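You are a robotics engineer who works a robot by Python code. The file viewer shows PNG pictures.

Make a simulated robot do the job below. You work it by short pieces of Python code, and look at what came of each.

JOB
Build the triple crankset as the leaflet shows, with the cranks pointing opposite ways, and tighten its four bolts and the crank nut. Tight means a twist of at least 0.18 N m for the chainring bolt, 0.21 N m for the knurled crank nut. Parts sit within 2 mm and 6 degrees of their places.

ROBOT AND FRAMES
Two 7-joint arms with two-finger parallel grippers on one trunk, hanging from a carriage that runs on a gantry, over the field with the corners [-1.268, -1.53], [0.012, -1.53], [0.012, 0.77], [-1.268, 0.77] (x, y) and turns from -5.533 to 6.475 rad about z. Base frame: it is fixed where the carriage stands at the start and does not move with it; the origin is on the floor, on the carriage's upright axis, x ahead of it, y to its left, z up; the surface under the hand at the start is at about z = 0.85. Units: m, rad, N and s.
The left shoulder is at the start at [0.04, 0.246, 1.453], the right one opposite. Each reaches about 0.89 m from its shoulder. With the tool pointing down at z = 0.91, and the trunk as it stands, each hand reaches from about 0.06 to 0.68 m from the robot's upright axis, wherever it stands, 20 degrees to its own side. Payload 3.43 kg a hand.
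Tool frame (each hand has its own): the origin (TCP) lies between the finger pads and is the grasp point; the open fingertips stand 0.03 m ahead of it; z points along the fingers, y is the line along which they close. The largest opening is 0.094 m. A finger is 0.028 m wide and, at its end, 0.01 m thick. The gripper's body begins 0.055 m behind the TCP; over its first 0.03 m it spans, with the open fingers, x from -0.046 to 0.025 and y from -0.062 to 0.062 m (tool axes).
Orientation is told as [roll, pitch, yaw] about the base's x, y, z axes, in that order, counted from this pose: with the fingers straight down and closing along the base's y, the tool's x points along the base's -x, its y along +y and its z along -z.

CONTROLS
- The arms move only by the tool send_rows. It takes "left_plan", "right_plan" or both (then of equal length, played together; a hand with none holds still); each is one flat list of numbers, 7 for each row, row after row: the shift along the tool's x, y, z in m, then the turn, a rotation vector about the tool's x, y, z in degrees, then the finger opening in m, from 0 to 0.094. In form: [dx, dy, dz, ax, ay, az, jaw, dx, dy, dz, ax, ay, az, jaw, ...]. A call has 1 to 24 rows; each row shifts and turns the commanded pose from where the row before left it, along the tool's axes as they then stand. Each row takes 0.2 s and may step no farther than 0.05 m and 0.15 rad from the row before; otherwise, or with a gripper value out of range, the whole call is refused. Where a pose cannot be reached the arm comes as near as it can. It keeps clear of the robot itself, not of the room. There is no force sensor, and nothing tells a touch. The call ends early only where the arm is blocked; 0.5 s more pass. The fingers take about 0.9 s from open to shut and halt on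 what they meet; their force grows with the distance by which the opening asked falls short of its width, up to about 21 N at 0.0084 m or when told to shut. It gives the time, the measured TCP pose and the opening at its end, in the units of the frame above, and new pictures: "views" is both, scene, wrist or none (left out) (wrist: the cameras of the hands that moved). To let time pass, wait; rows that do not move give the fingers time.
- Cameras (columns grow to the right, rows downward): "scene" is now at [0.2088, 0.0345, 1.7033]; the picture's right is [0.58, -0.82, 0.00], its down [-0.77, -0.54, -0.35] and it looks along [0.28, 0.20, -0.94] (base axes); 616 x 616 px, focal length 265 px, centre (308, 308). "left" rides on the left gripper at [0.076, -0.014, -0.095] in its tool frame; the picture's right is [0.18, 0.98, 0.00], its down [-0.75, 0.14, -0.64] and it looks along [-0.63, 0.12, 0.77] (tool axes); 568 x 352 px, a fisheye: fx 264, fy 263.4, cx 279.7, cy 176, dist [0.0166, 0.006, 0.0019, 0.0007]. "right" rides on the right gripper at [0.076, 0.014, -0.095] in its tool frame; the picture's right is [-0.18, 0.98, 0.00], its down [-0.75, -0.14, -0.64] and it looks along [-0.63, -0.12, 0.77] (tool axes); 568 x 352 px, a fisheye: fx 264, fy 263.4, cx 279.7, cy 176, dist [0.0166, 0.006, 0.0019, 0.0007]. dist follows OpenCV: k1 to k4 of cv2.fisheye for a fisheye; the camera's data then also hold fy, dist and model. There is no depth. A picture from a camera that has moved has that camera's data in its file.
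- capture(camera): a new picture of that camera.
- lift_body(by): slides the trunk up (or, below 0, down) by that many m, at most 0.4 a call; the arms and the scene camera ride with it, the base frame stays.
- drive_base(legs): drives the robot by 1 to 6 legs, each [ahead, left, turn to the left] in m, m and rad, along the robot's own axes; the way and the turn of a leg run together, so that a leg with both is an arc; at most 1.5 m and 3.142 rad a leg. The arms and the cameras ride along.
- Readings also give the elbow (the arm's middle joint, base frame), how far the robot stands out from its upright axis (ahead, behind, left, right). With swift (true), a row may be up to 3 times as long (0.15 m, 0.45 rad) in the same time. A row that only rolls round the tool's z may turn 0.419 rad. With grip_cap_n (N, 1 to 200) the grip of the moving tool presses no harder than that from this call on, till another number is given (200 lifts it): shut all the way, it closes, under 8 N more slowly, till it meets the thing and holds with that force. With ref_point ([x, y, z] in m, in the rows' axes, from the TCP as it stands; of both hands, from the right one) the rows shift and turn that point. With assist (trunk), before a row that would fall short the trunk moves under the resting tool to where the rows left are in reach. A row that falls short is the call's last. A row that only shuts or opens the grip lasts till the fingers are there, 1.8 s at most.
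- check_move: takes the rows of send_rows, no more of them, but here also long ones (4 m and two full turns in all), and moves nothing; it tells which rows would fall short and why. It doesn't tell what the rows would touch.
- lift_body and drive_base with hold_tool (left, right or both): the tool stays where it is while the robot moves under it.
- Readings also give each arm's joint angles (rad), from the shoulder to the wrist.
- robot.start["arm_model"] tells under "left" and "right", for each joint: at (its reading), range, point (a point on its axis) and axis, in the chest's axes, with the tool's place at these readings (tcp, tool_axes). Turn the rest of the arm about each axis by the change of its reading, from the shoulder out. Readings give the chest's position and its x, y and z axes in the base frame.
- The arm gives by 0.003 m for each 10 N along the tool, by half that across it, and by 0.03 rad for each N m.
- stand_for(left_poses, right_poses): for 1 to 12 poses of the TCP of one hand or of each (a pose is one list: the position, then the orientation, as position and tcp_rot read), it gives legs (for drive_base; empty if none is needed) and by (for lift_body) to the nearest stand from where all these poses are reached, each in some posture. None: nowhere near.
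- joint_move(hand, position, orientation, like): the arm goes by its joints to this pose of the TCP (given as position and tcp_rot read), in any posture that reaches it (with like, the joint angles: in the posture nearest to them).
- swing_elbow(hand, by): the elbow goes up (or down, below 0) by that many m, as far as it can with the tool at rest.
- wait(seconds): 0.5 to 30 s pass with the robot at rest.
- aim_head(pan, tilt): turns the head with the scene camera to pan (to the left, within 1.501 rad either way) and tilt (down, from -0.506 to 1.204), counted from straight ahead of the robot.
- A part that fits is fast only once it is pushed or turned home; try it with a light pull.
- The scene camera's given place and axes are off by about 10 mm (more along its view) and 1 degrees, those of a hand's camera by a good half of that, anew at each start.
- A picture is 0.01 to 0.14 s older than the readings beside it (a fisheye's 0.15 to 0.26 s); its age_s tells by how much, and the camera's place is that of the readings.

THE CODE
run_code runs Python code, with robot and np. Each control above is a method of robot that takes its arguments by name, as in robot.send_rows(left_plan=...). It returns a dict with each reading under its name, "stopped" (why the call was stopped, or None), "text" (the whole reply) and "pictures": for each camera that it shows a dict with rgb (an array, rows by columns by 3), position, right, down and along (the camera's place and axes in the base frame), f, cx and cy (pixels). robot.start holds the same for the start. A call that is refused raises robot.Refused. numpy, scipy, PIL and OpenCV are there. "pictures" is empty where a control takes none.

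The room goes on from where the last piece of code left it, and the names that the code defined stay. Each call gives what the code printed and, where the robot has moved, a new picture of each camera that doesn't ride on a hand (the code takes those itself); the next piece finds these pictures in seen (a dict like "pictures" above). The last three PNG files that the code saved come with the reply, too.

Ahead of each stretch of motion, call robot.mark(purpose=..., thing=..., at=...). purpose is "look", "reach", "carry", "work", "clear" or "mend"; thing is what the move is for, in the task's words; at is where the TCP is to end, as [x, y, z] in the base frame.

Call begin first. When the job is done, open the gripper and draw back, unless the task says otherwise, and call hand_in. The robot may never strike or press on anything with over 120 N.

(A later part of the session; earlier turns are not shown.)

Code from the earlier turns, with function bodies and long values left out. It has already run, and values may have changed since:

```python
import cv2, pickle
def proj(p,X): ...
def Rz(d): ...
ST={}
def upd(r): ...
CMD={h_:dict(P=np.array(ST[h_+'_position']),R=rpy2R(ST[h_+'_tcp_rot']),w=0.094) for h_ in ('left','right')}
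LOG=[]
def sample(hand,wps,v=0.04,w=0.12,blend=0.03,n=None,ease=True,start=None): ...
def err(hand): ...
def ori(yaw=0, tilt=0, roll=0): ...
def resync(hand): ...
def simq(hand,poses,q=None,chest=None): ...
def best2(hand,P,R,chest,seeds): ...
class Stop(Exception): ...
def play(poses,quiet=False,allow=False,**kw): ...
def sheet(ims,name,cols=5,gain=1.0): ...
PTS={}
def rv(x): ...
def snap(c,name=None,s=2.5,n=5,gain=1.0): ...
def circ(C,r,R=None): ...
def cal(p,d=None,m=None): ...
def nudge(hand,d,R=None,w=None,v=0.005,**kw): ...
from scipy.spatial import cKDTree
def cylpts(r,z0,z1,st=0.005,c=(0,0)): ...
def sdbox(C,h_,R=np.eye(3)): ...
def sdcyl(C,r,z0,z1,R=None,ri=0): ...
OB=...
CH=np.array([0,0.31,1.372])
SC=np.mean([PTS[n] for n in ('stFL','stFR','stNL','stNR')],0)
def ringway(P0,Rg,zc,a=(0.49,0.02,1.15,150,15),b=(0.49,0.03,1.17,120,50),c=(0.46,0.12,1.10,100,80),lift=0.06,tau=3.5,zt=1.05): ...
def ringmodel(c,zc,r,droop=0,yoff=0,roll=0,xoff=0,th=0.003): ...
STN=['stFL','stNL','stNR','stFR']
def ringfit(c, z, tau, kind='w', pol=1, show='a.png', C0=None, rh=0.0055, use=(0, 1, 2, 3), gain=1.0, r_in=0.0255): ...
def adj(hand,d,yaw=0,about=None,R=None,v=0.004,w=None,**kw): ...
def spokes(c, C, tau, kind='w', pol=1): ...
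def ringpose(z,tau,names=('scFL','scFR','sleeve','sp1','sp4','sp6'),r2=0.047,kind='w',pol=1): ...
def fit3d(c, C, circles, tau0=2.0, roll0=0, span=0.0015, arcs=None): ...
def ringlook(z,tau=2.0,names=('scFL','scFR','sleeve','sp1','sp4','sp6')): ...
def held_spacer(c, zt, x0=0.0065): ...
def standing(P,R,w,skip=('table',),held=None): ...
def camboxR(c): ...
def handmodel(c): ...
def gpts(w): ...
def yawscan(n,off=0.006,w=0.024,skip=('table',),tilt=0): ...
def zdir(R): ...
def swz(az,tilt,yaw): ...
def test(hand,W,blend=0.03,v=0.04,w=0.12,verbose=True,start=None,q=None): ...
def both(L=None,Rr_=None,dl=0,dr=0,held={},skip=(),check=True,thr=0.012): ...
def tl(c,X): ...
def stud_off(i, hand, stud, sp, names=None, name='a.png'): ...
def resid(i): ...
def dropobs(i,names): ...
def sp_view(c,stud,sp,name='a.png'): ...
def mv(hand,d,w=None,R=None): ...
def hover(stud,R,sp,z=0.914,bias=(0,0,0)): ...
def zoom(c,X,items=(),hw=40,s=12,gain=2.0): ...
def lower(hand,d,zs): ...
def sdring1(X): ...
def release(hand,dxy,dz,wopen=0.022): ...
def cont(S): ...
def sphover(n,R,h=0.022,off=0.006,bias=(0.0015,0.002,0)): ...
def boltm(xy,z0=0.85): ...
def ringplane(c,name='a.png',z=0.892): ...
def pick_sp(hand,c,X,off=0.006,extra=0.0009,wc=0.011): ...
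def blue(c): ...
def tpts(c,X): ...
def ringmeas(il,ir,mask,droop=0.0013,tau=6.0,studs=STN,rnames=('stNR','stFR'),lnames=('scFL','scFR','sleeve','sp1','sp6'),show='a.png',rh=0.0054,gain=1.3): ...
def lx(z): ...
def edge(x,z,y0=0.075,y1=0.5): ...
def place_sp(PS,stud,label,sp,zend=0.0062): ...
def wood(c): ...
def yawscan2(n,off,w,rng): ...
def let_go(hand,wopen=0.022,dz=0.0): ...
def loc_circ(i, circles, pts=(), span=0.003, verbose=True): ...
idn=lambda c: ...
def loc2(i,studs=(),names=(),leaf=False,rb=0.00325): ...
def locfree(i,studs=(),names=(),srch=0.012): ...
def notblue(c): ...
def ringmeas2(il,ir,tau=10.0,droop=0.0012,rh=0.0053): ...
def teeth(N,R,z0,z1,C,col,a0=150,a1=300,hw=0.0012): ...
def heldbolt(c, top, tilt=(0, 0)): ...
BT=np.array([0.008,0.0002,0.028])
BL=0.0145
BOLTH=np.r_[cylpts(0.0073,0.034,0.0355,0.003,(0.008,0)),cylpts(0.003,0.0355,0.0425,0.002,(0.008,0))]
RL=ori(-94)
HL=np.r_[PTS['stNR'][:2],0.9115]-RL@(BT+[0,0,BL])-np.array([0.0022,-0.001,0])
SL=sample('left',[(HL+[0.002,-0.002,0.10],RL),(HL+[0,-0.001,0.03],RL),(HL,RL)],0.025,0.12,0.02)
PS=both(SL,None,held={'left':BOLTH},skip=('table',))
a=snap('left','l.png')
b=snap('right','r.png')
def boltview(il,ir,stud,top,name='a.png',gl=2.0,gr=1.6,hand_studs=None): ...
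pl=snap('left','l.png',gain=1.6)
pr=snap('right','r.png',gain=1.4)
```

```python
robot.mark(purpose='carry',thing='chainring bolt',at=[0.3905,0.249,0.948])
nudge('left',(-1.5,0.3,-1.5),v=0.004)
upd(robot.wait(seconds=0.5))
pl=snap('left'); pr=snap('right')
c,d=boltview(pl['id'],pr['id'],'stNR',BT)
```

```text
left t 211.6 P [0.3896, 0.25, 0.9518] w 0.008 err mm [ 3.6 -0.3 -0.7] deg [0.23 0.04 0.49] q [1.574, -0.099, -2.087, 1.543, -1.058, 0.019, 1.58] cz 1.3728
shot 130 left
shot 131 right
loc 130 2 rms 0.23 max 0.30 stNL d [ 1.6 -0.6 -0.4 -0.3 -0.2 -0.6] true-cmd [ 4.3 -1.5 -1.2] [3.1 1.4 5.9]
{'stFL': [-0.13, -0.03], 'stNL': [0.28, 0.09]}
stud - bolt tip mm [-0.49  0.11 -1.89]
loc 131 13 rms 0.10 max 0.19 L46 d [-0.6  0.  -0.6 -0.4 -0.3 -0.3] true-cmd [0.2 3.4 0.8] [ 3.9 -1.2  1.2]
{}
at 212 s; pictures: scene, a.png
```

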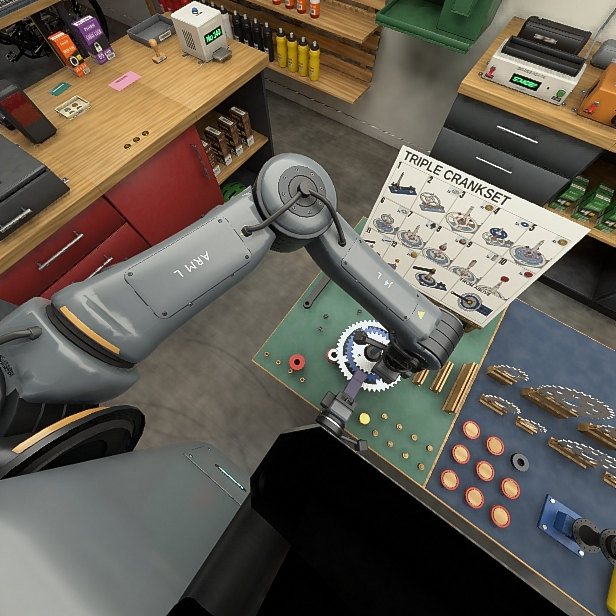

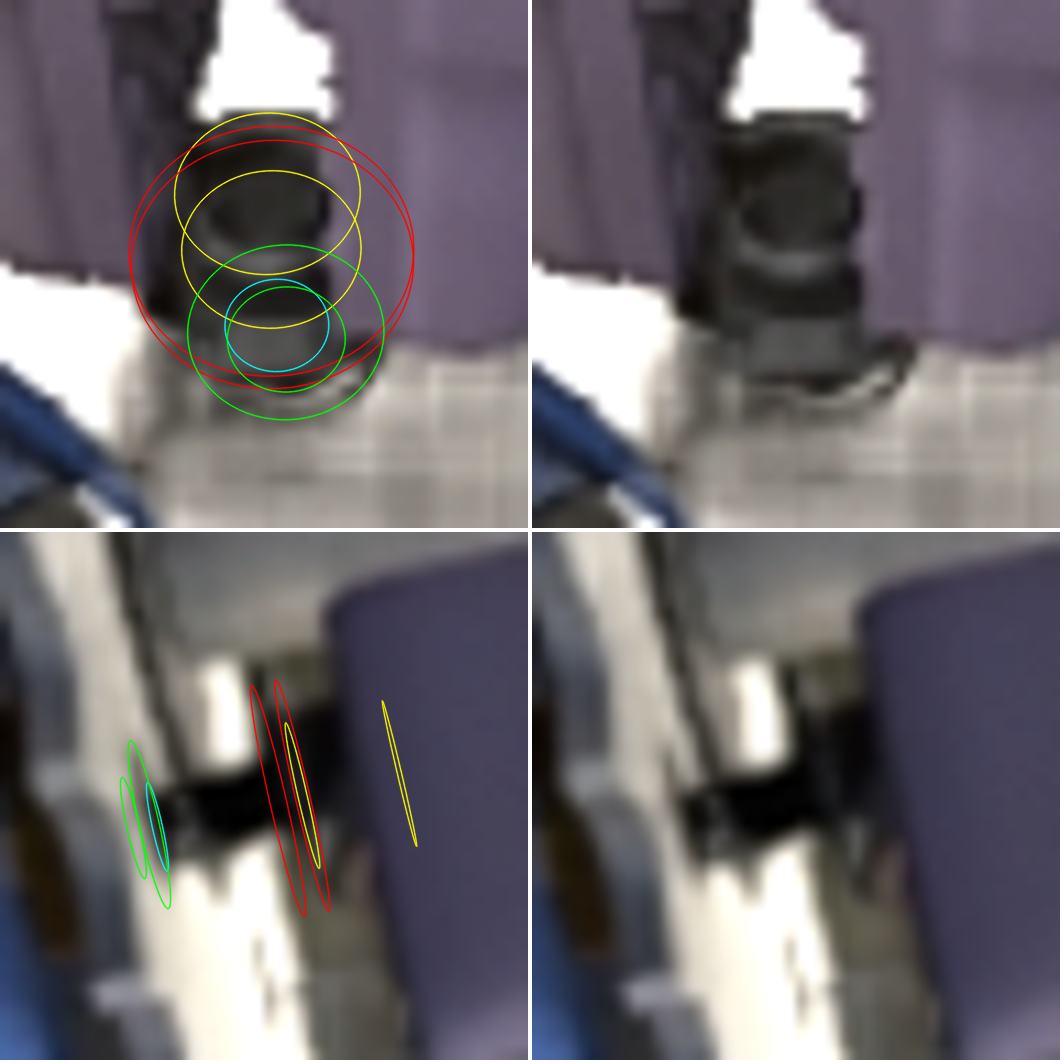

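```python
play({'left':lower('left',(-0.0001,0.0001),(-0.002,-0.0035,-0.0045))})
upd(robot.wait(seconds=0.5))
pl=snap('left'); pr=snap('right')
c,d=boltview(pl['id'],pr['id'],'stNR',BT)
```

```text
left t 212.9 P [0.3896, 0.2501, 0.9477] w 0.008 err mm [ 3.7 -0.3 -0.3] deg [0.18 0.1  0.32] q [1.567, -0.101, -2.091, 1.539, -1.054, 0.014, 1.578] cz 1.3728
shot 132 left
shot 133 right
loc 132 2 rms 0.12 max 0.14 stNL d [ 1.  -0.5 -0.3 -0.2 -0.1 -0.6] true-cmd [ 3.8 -1.3 -1. ] [3.2 0.1 5.6]
{'stFL': [-0.09, 0.03], 'stNL': [0.14, 0.0]}
stud - bolt tip mm [ 0.06 -0.23  2.41]
loc 133 13 rms 0.10 max 0.18 L46 d [-0.6  0.  -0.5 -0.4 -0.4 -0.3] true-cmd [0.3 3.3 0.9] [ 3.9 -1.3  1.2]
{}
at 213 s; pictures: scene, a.png
```

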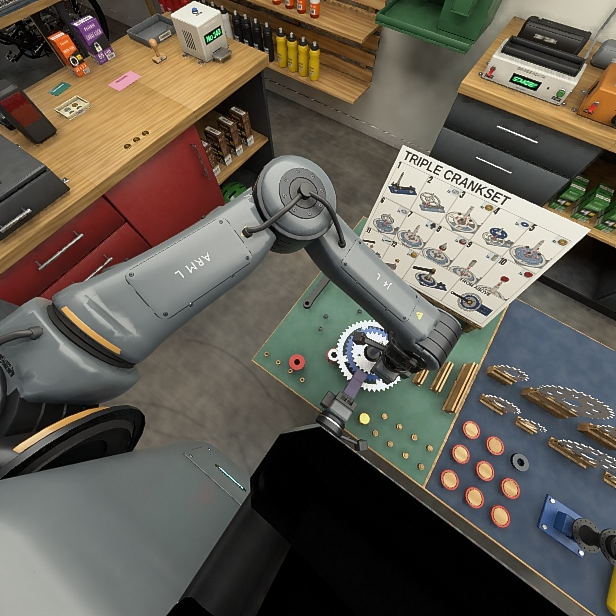

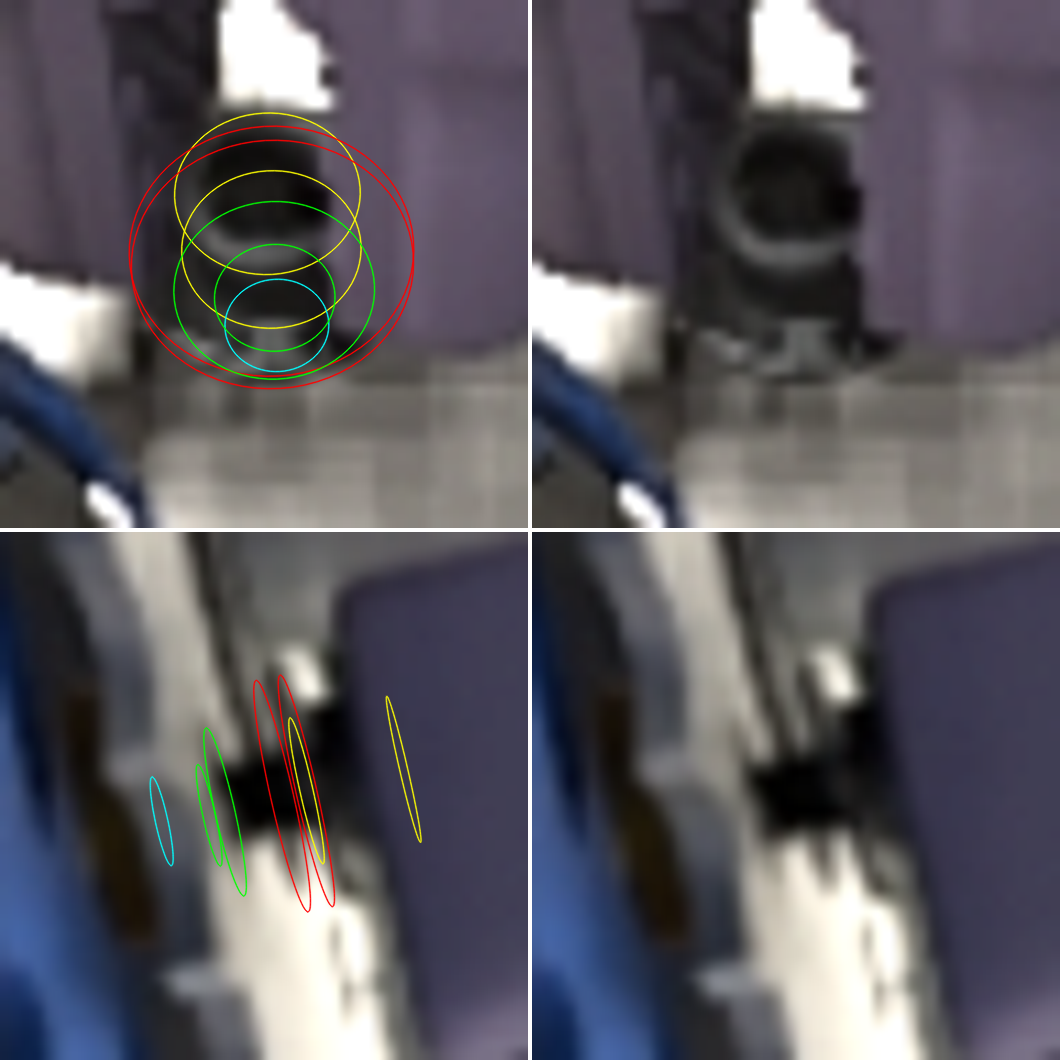

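```python
def arc(hand,deg,ax=(0.008,0.0002),dz=0,step=8.0,w=None,start=None,ease=True,shift=(0,0)):
    c=start or CMD[hand]; A=c['P']+c['R']@np.array([ax[0],ax[1],0.03]); n=max(1,int(np.ceil(abs(deg)/step)))
    wt=np.ones(n+(1 if ease and n>=2 else 0))
    if ease and n>=2: wt[0]=0.6; wt[-1]=0.4
    t=np.cumsum(wt)/wt.sum()
    return [(A+Rz(deg*s)@(c['P']-A)+np.array([shift[0],shift[1],dz])*s,Rz(deg*s)@c['R'],c['w'] if w is None else w) for s in t]
S=arc('left',-83,dz=-0.0003)
off=np.array([0.0038,-0.0013,-0.001])
for k in (0,3,6,9,len(S)-1):
    P,R,w=S[k]; print(k,np.round(P,4),standing(P+off,R,0.009,skip=('table','ring3','stNR','ring2','hub')))
PS=both(S,None,skip=('ring3','stNR'))
print(np.round(simq('left',S)[-1],2))
```

```text
0 [0.3853 0.2505 0.948 ] (np.float64(0.006932365732830011), 'square', np.str_('rail'))
3 [0.3824 0.2516 0.9479] (np.float64(0.011816394397282626), 'square', np.str_('rail'))
6 [0.3801 0.2538 0.9478] (np.float64(0.01246822161041915), 'square', np.str_('rail'))
9 [0.3789 0.2567 0.9477] (np.float64(0.008457372516269539), 'square', np.str_('rail'))
11 [0.3787 0.2581 0.9477] (np.float64(0.005128743107667105), 'square', np.str_('rail'))
left 12 rows; near: {'spindle': (0.0109, 'rail', 1), 'thread': (0.0075, 'rail', 1), 'square': (0.0051, 'rail', 1), 'hand': (0.0119, 'tip', 10)}
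every row is in reach
[ 1.76 -0.2  -2.32  1.65 -0.77  0.13  0.32]
at 213 s; pictures: scene
```

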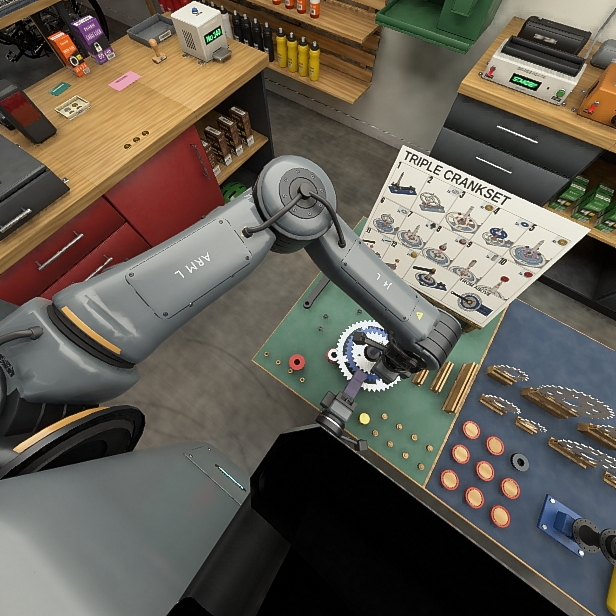

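```python
robot.mark(purpose='work',thing='chainring bolt',at=[0.3825,0.257,0.947])
play(PS)
upd(robot.wait(seconds=0.5))
pl=snap('left','l.png',gain=1.6); pr=snap('right')
c,d=boltview(pl['id'],pr['id'],'stNR',BT)
```

```text
left t 216.2 P [0.3819, 0.2588, 0.9495] w 0.0 err mm [3.2 0.7 1.8] deg [ 0.45  0.2  -0.04] q [1.658, -0.14, -2.201, 1.602, -0.932, 0.073, 0.215] cz 1.3734
shot 134 left
shot 135 right
loc 134 3 rms 0.14 max 0.19 stNL d [ 0.1 -0.9 -0.9 -0.5  0.1 -0.1] true-cmd [ 3.4 -2.   1. ] [6.7 0.8 0.6]
{'stFL': [0.0, -0.05], 'stNL': [0.19, -0.04], 'stFR': [-0.1, 0.08]}
stud - bolt tip mm [0.44 0.33 0.73]
loc 135 17 rms 0.11 max 0.23 L40 d [-0.8  0.3 -0.7 -0.5 -0.3 -0.1] true-cmd [0.5 3.5 0.9] [ 3.8 -1.3  1.4]
{}
at 217 s; pictures: scene, l.png, a.png
```

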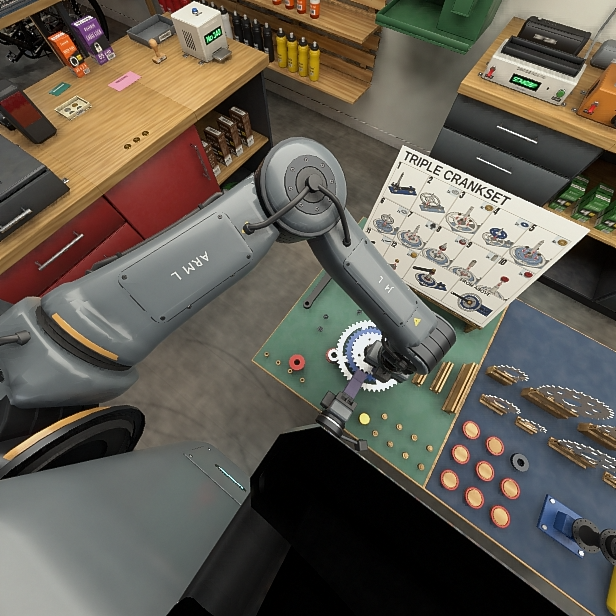

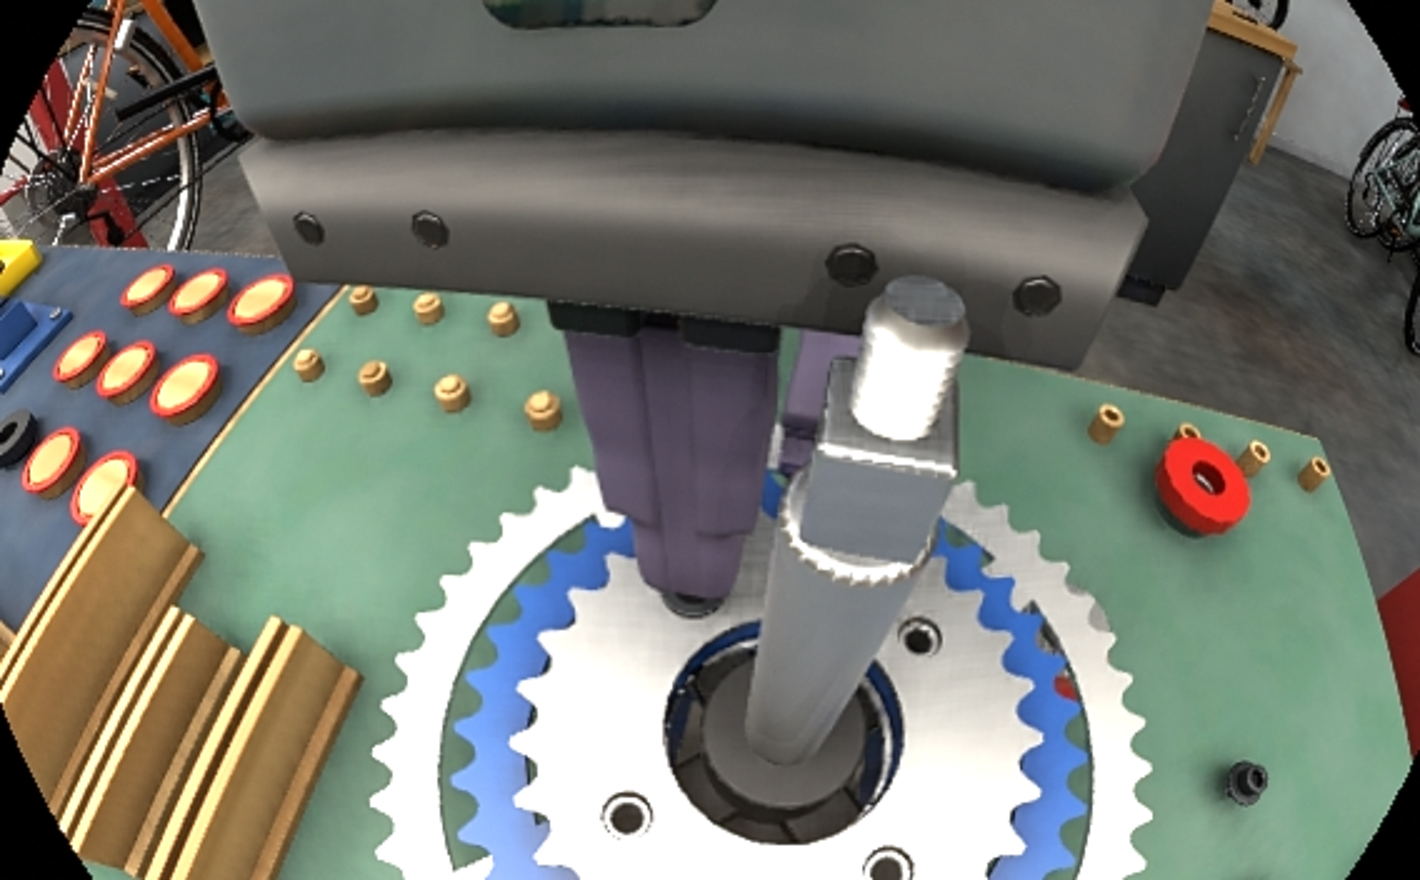

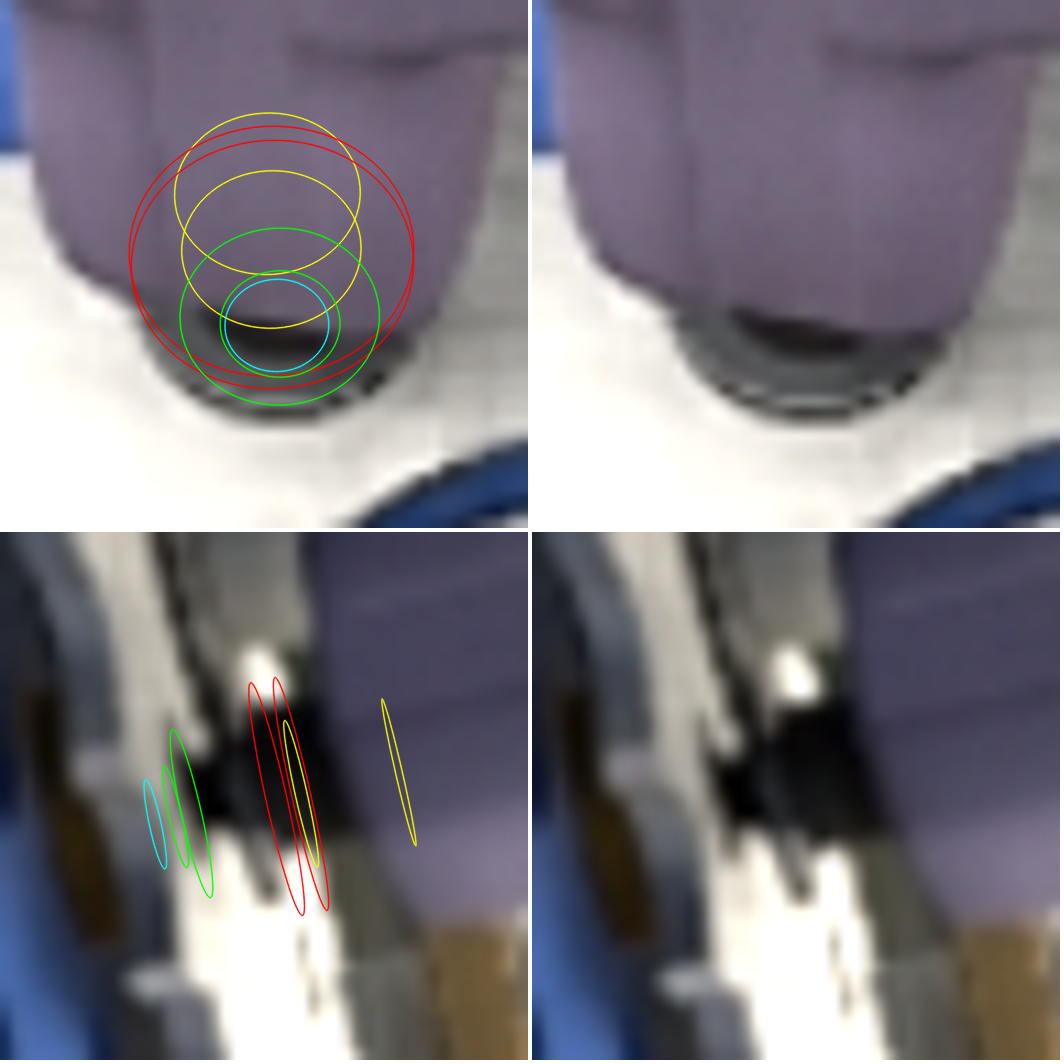

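```python
def sideview(ids,stud='stNR',name='a.png',gain=2.0,gamma=0.6,half=0.012):
    ims=[]
    for i in ids:
        c=cal(i); C=np.r_[PTS[stud][:2],0.914]; v=C-c['position']; v[2]=0; v/=np.linalg.norm(v); e1=np.cross(v,[0,0,1.])
        t=np.arange(-half,half+1e-9,0.00005); U,V=np.meshgrid(t,t); P=C+U.reshape(-1,1)*e1-V.reshape(-1,1)*np.array([0,0,1.])
        uv=proj(c,P).astype(np.float32); im=cv2.remap(c['rgb'],uv[:,0].reshape(U.shape),uv[:,1].reshape(U.shape),cv2.INTER_CUBIC)
        im=(255*np.clip(im/255.*gain,0,1)**gamma).astype(np.uint8)
        for z in np.arange(0.904,0.9251,0.001):
            y=int(round((0.914+half-z)/0.00005)); L=30 if round(z*1000)%4==0 else 12
            cv2.line(im,(0,y),(L,y),(255,0,0),1); cv2.line(im,(im.shape[1]-L,y),(im.shape[1],y),(255,0,0),1)
            if L==30: cv2.putText(im,'%d'%round(z*1000),(32,y+4),0,0.4,(255,0,0),1)
        cv2.putText(im,str(i),(200,14),0,0.5,(0,255,0),1); ims.append(im)
    sheet(ims,name,min(3,len(ims)))
sideview([129,131,133,135],gain=1.3)
print(cal(135)['position'])
```

```text
[0.219  0.2053 0.9284]
at 217 s; pictures: a.png
```

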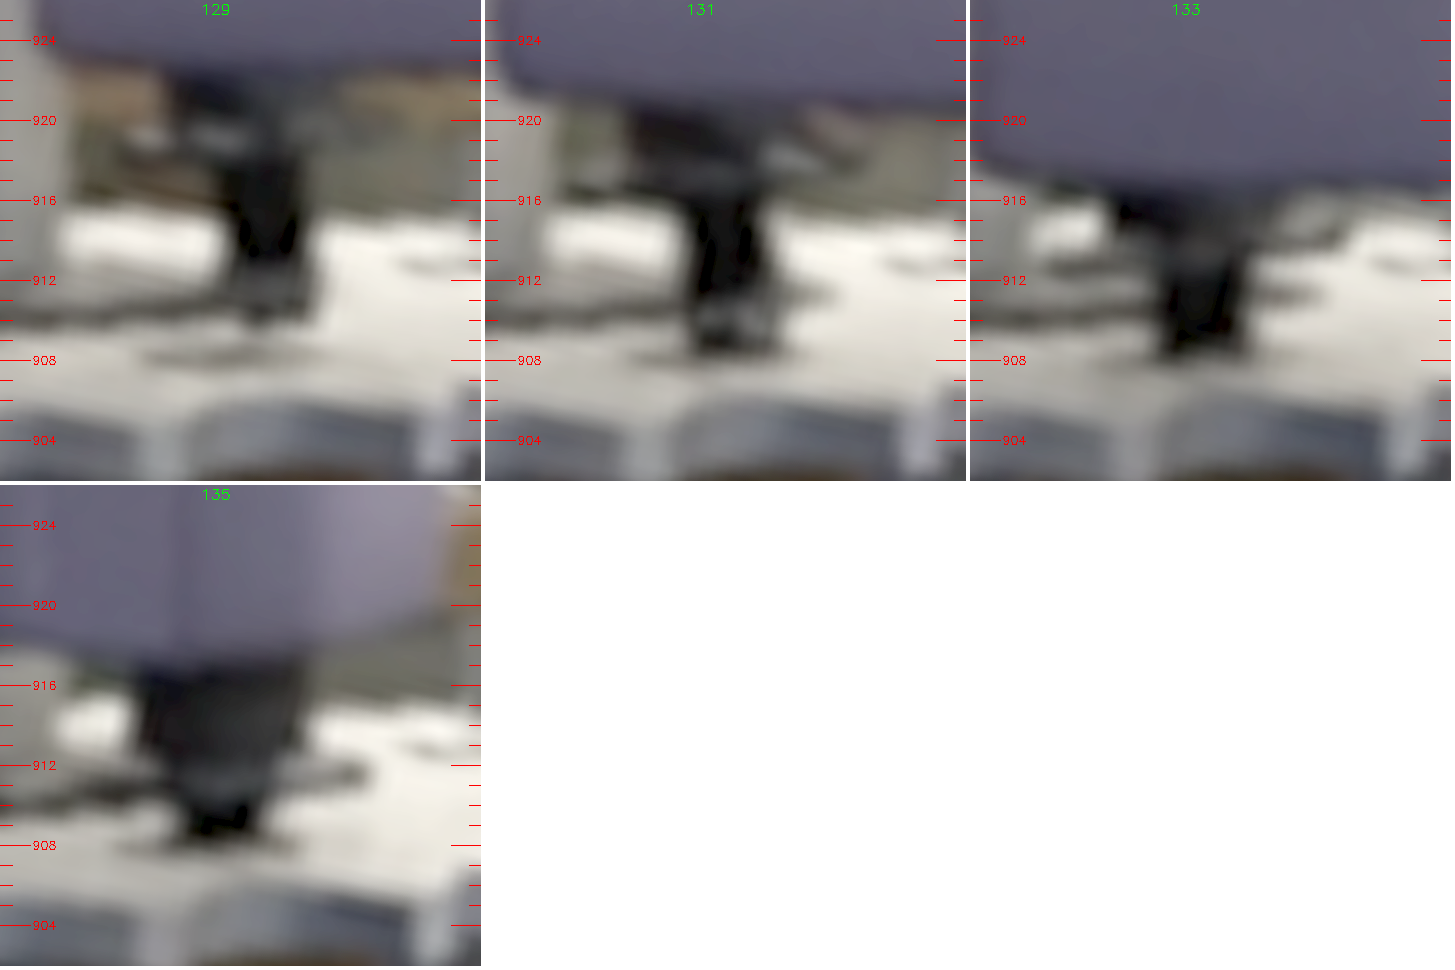

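```python
c=CMD['left']; AX=c['P']+c['R']@np.array([0.008,0.0002,0.03]); print('axis cmd',AX)
def at_axis(A,yaw,z,w,xb=0.008):
    R=ori(yaw); P=np.array([A[0],A[1],z])-R@np.array([xb,0.0002,0]); return (P,R,w)
def gap(S,hand,off,oo):
    oh='left' if hand=='right' else 'right'; o=CMD[oh]; T=cKDTree(o['P']+oo+gpts(o['w'])[0]@o['R'].T); m=[];s=[]
    for P,R,w in S:
        m.append(T.query(P+off+gpts(max(w,0.009))[0]@R.T)[0].min()); s.append(standing(P+off,R,max(w,0.009),skip=('table','ring3','stNR','stNL','stFL','stFR','ring2','hub'))[0])
    print('hand gap',np.round(min(m)*1000,1),'obstacle gap',np.round(min(s)*1000,1))
S=[(c['P']+[0,0,0.001],c['R'],0.016)]
S+=[(c['P']+[0,0,0.001],c['R'],0.016)]*2
for t in (0.08,0.18,0.28,0.38,0.48,0.58,0.68,0.78,0.88,0.96,1.0):
    S.append(at_axis(AX,-177+84*t,c['P'][2]+0.001+(0.9437-c['P'][2]-0.001)*t,0.016))
gap(S,'left',np.array([0.0035,-0.0016,-0.001]),np.array([0.0005,0.0035,0.0009]))
PS=both(S,None,skip=('ring3','stNR'))
```

```text
axis cmd [0.3867 0.2584 0.9177]
hand gap 12.0 obstacle gap 5.4
left 14 rows; near: {'thread': (0.0057, 'housing', 14), 'square': (0.0041, 'rail', 14), 'hand': (0.0075, 'tip', 6), 'spindle': (0.0065, 'rail', 14), 'hub': (0.0075, 'tip', 14)}
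every row is in reach
at 217 s; pictures: scene
```

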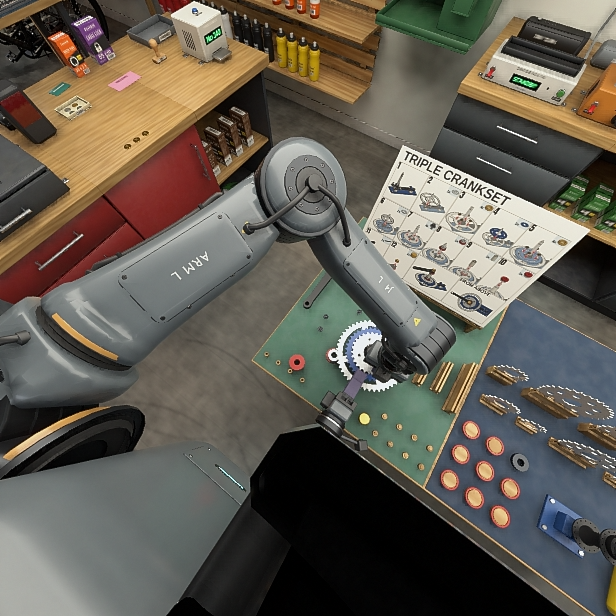

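```python
robot.mark(purpose='reach',thing='chainring bolt',at=[0.3905,0.249,0.943])
play(PS)
upd(robot.wait(seconds=0.5))
pl=snap('left','l.png',gain=1.6); pr=snap('right')
c=loc2(pl['id'],['stFL','stNL'],[],leaf=False); c2=loc2(pr['id'],[],[],leaf=True)
print('stud in tool',np.round(tl(c,PTS['stNR'])*1000,1))
def seatm(stud,gap_):
    C=np.r_[PTS[stud][:2],0.908+gap_]
    return [(circ(C+[0,0,z],r_),col) for z,r_,col in ((0.0075,0.0046,(255,255,0)),(0.0015,0.0046,(255,255,0)),(0.0015,0.0073,(255,0,0)))]
M=np.r_[PTS['stNR'][:2],0.914]
sheet([zoom(c,M,seatm('stNR',0.0025),60,11,2),zoom(c,M,[],60,11,2)],'b.png',2)
sideview([135,pr['id']],gain=1.3)
```

```text
left t 219.8 P [0.3899, 0.2495, 0.9455] w 0.0161 err mm [ 3.8 -0.9  1.8] deg [0.12 0.11 0.24] q [1.443, -0.054, -1.953, 1.492, -1.19, -0.096, 1.501] cz 1.3748
shot 136 left
shot 137 right
loc 136 2 rms 0.24 max 0.26 stFL d [ 0.  -1.1 -1.  -0.6  0.4  0.1] true-cmd [ 3.5 -2.2  0.1] [3.  2.6 1.9]
{'stFL': [-0.24, -0.1], 'stNL': [0.18, 0.14]}
loc 137 13 rms 0.10 max 0.17 L46 d [-0.6  0.2 -0.7 -0.3 -0.1 -0.1] true-cmd [0.5 3.3 1. ] [ 4.  -1.   1.4]
{}
stud in tool [ 8.7  0.6 36.9]
at 220 s; pictures: scene, l.png, b.png, a.png
```

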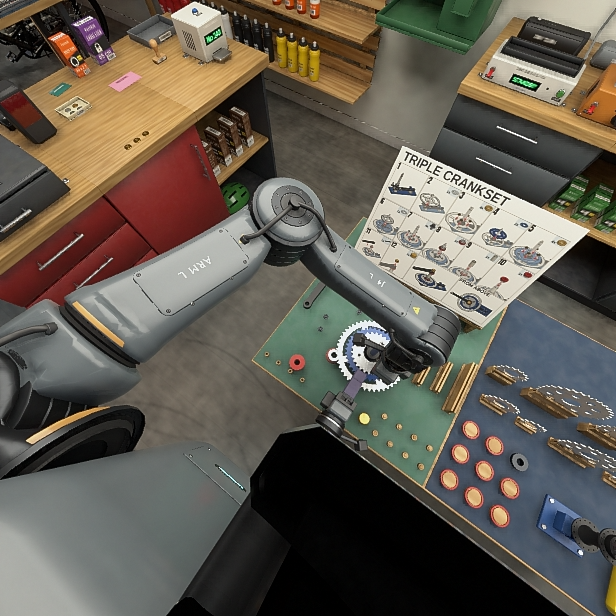

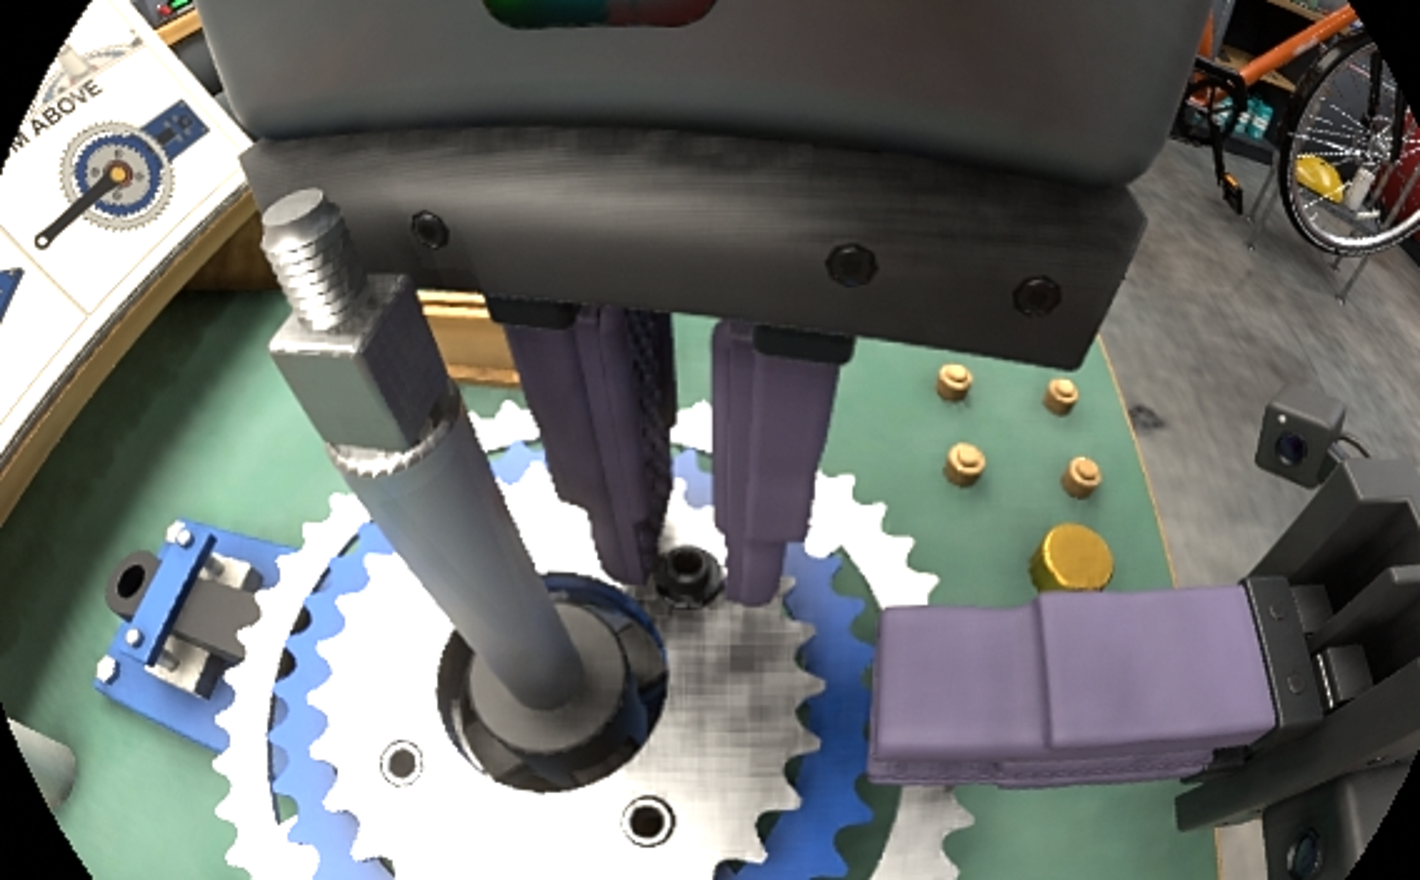

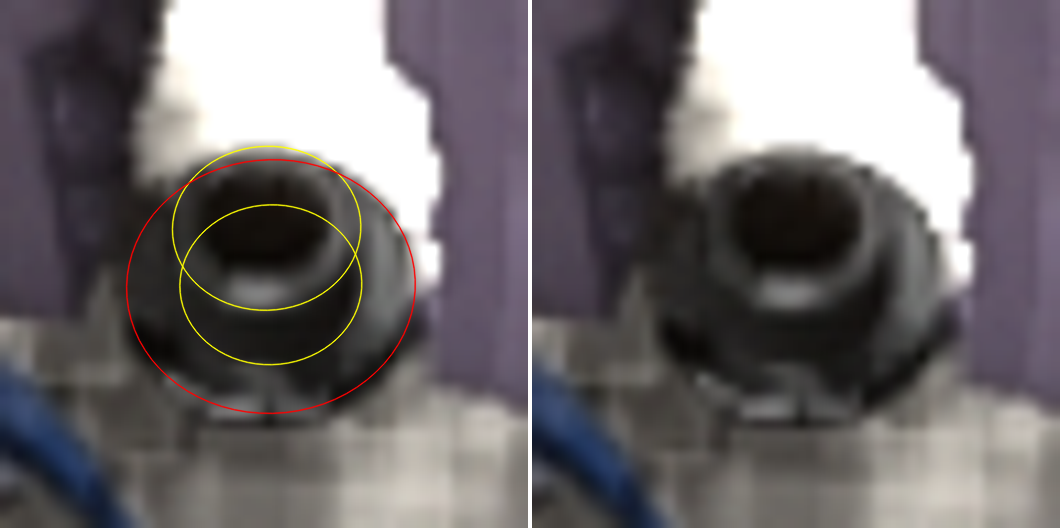

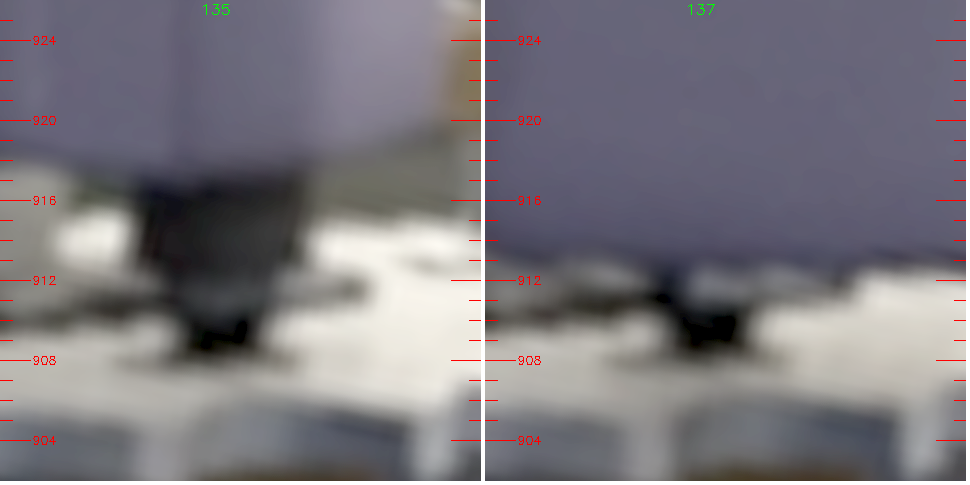

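```python
def rollrows(hand,seq,ref=(0.008,0.0002,0.0),quiet=False,**kw):
    # seq: (az deg clockwise from above, jaw[, shift in base frame])
    ref=np.array(ref,float); nch=int(np.ceil(len(seq)/24)); ed=np.round(np.linspace(0,len(seq),nch+1)).astype(int)
    for a,b in zip(ed[:-1],ed[1:]):
        c=CMD[hand]; R=c['R'].copy(); A=c['P']+R@ref; rows=[]
        for s in seq[a:b]:
            d=np.array(s[2],float) if len(s)>2 else np.zeros(3)
            rows+=list(R.T@d)+[0,0,float(s[0]),float(s[1])]; A=A+d; R=R@rv(np.radians([0,0,s[0]]))
        r=upd(robot.send_rows(**{hand+'_plan':[float(x) for x in rows]},ref_point=[float(x) for x in ref],**kw))
        CMD[hand]=dict(P=A-R@ref,R=R,w=seq[b-1][1]); LOG.append((dict(ST),{k:dict(v) for k,v in CMD.items()}))
        if r['stopped'] or 'short' in r['text']:
            print(r['text']); resync(hand); raise Stop(r['stopped'])
    if not quiet:
        e,a_=err(hand); print(hand,'t',ST['time'],'P',ST[hand+'_position'],'w',ST[hand+'_width'],'err mm',np.round(e,1),'deg',np.round(a_,2),'q',ST[hand+'_joint angles'],'cz',ST['chest position'][2])
    return r
robot.mark(purpose='work',thing='chainring bolt',at=[0.3825,0.257,0.9425])
try:
    rollrows('left',[(0,0.016,(0.0002,0.0005,-0.0011)),(0,0.0),(0,0.0),(10,0),(18,0),(20,0),(20,0),(16,0)])
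except robot.Refused as e: print('refused',e)
upd(robot.wait(seconds=0.5))
pl=snap('left'); pr=snap('right')
c=loc2(pl['id'],['stFL','stNL','stFR'],[],leaf=False); c2=loc2(pr['id'],[],[],leaf=True)
print('stud in tool',np.round(tl(c,PTS['stNR'])*1000,1))
sheet([zoom(c,M,seatm('stNR',0.0025),60,11,2),zoom(c,M,[],60,11,2)],'b.png',2)
sideview([135,137,pr['id']],gain=1.3)
```

```text
refused row 5 steps farther than a row can; nothing moved
shot 138 left
shot 139 right
loc 138 2 rms 0.25 max 0.30 stFL d [ 0.  -1.2 -1.  -0.6  0.4 -0.3] true-cmd [ 3.5 -2.3  0.2] [3.  2.5 1.4]
{'stFL': [-0.3, 0.01], 'stNL': [0.18, 0.04]}
loc 139 13 rms 0.08 max 0.13 L46 d [-0.4  0.1 -0.3 -0.4 -0.5 -0.1] true-cmd [0.3 3.3 0.7] [ 3.9 -1.4  1.4]
{}
stud in tool [ 8.8  0.6 37. ]
at 221 s; pictures: scene, b.png, a.png
```

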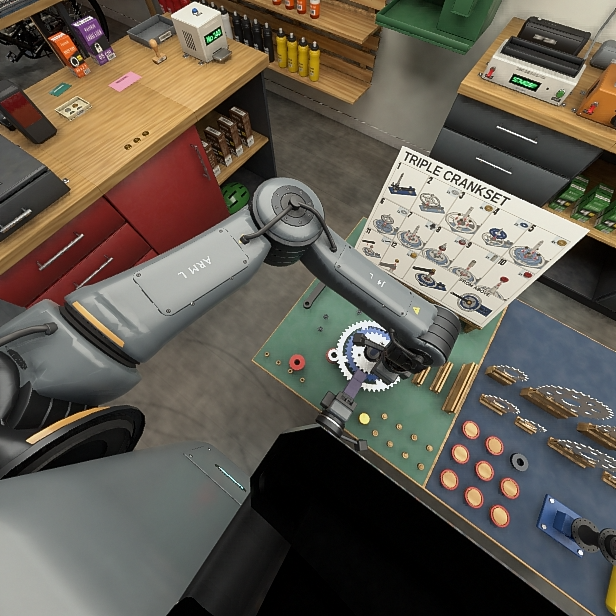

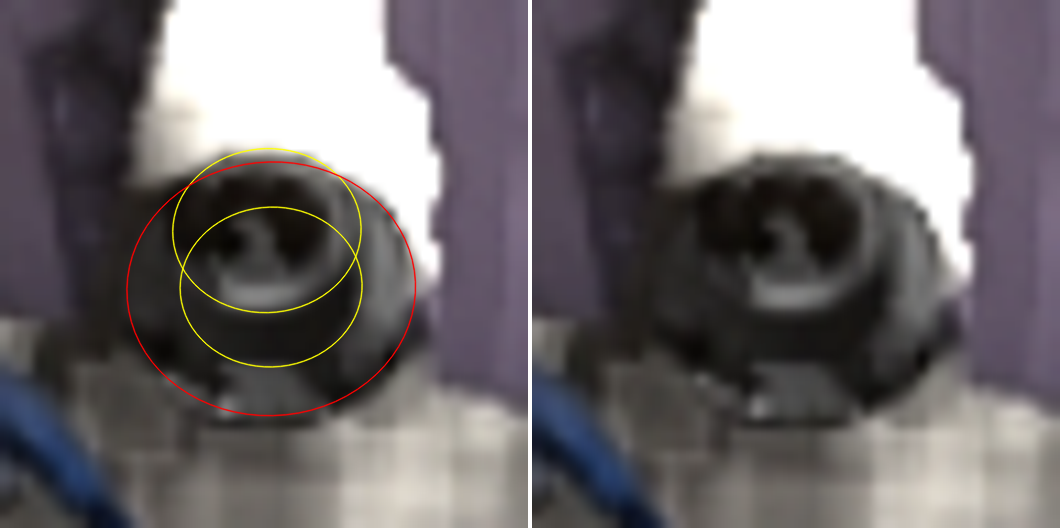

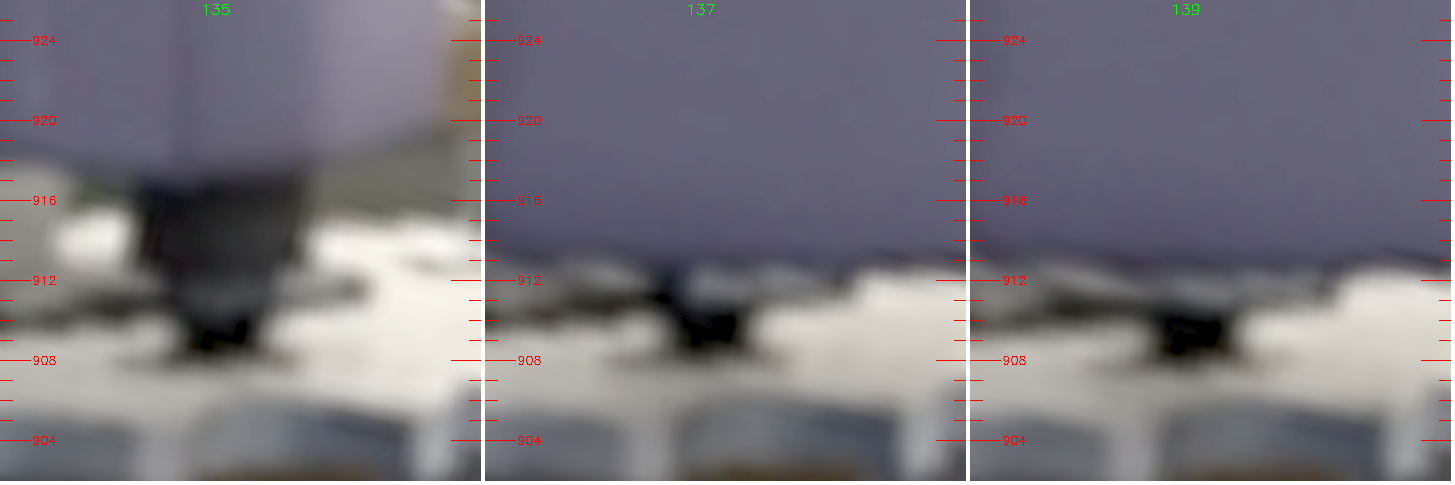

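```python
try:
    rollrows('left',[(0,0.016,(0.0002,0.0005,-0.0011)),(0,0.0),(0,0.0),(8,0),(13,0),(13,0),(13,0),(13,0),(13,0),(11,0)])
    upd(robot.wait(seconds=0.5))
    pl=snap('left'); pr=snap('right')
    c=loc2(pl['id'],['stFL','stNL','stFR'],[],leaf=False); c2=loc2(pr['id'],[],[],leaf=True)
    print('stud in tool',np.round(tl(c,PTS['stNR'])*1000,1))
    sheet([zoom(c,M,seatm('stNR',0.0025),60,11,2),zoom(c,M,[],60,11,2)],'b.png',2)
    sideview([135,139,pr['id']],gain=1.3)
except robot.Refused as e: print('refused',e)
```

```text
left t 223.6 P [0.383, 0.2566, 0.9419] w 0.0087 err mm [ 4.1 -2.  -0.7] deg [ 0.24 -0.16  0.13] q [1.639, -0.134, -2.201, 1.595, -0.935, 0.052, 0.204] cz 1.3743
shot 140 left
shot 141 right
loc 140 3 rms 0.18 max 0.25 stFL d [ 0.   0.3 -0.6 -0.1  0.3 -0.7] true-cmd [ 3.5 -2.  -0. ] [ 5.1 -2.1  3. ]
{'stFL': [0.21, -0.14], 'stNL': [-0.05, 0.02], 'stFR': [-0.16, 0.09]}
loc 141 14 rms 0.14 max 0.34 L42 d [-0.8  0.6 -0.8 -0.2 -0.4  0.5] true-cmd [0.8 3.  1.4] [ 4.  -0.7  1.6]
{}
stud in tool [ 8.   0.3 35.6]
at 224 s; pictures: scene, b.png, a.png
```

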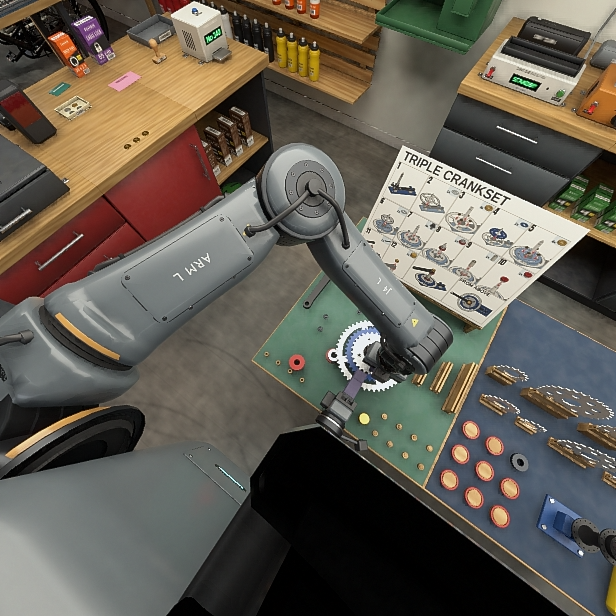

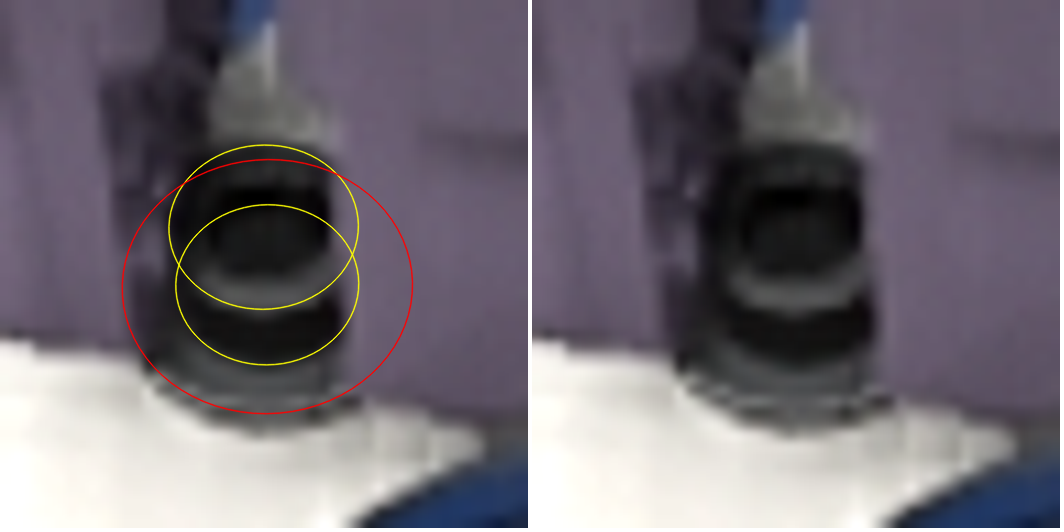

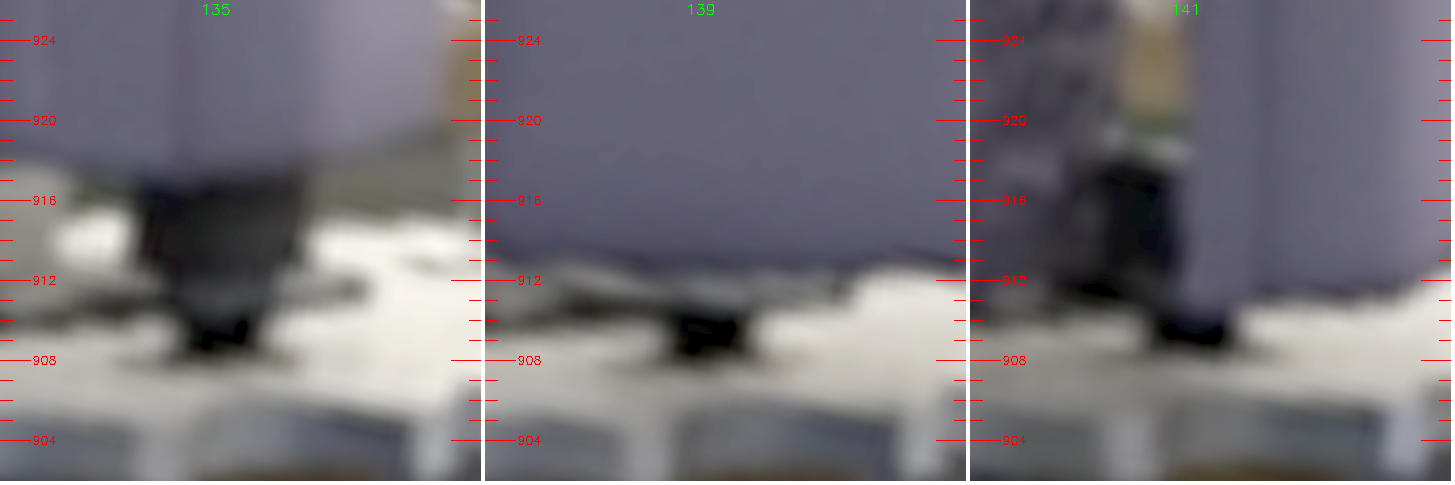

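```python
WO=0.016
def back(n=6,deg=84,dz=0,dxy=(0,0)): return [(0,WO)]+[(-deg/n,WO,(dxy[0]/n,dxy[1]/n,dz/n)) for k in range(n)]
def fwd(n=6,deg=84): return [(0,0.0)]+[(deg/n,0.0)]*n
def cycles(hand,k,dz=-0.0002,end_open=True,**kw):
    for j in range(k):
        rollrows(hand,back(dz=dz)+fwd(),**kw)
    if end_open: rollrows(hand,back(dz=dz),**kw)
try:
    cycles('left',3,dz=-0.0001)
    upd(robot.wait(seconds=0.5))
    pl=snap('left'); pr=snap('right')
    c=loc2(pl['id'],['stFL','stNL'],[],leaf=False); c2=loc2(pr['id'],[],[],leaf=True)
    print('stud in tool',np.round(tl(c,PTS['stNR'])*1000,1))
    sheet([zoom(c,M,seatm('stNR',0.0025),60,11,2),zoom(c,M,[],60,11,2)],'b.png',2)
    sideview([137,139,pr['id']],gain=1.3)
except robot.Refused as e: print('refused',e)
```

```text
left t 228.6 P [0.3831, 0.2567, 0.9418] w 0.009 err mm [ 4.2 -1.9 -0.7] deg [-0.18  0.16  0.24] q [1.644, -0.131, -2.206, 1.599, -0.923, 0.058, 0.206] cz 1.3739
left t 232.9 P [0.3824, 0.2575, 0.9431] w 0.0089 err mm [ 3.5 -1.1  0.7] deg [ 0.12 -0.11  0.01] q [1.639, -0.131, -2.197, 1.595, -0.937, 0.051, 0.199] cz 1.3725
left t 237.4 P [0.3833, 0.2575, 0.9435] w 0.0085 err mm [ 4.4 -1.1  1.2] deg [ 0.23 -0.1   0.13] q [1.646, -0.133, -2.196, 1.6, -0.939, 0.056, 0.206] cz 1.3713
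left t 239.8 P [0.3901, 0.2511, 0.9419] w 0.0164 err mm [ 3.8  0.2 -0.3] deg [ 0.11 -0.06  0.18] q [1.436, -0.047, -1.944, 1.494, -1.199, -0.106, 1.496] cz 1.3732
shot 142 left
shot 143 right
loc 142 2 rms 0.17 max 0.21 stNL d [ 1.  -1.4 -0.4 -0.4  0.1 -0.3] true-cmd [ 4.2 -1.7 -0.6] [-0.1  0.   2.1]
{'stFL': [-0.11, -0.04], 'stNL': [0.16, 0.14]}
loc 143 13 rms 0.11 max 0.17 L46 d [-0.7  0.3 -0.7 -0.6 -0.3  0.2] true-cmd [0.4 3.3 1.2] [ 3.7 -0.4  1.3]
{}
stud in tool [ 7.7 -0.4 34.7]
at 240 s; pictures: scene, b.png, a.png
```

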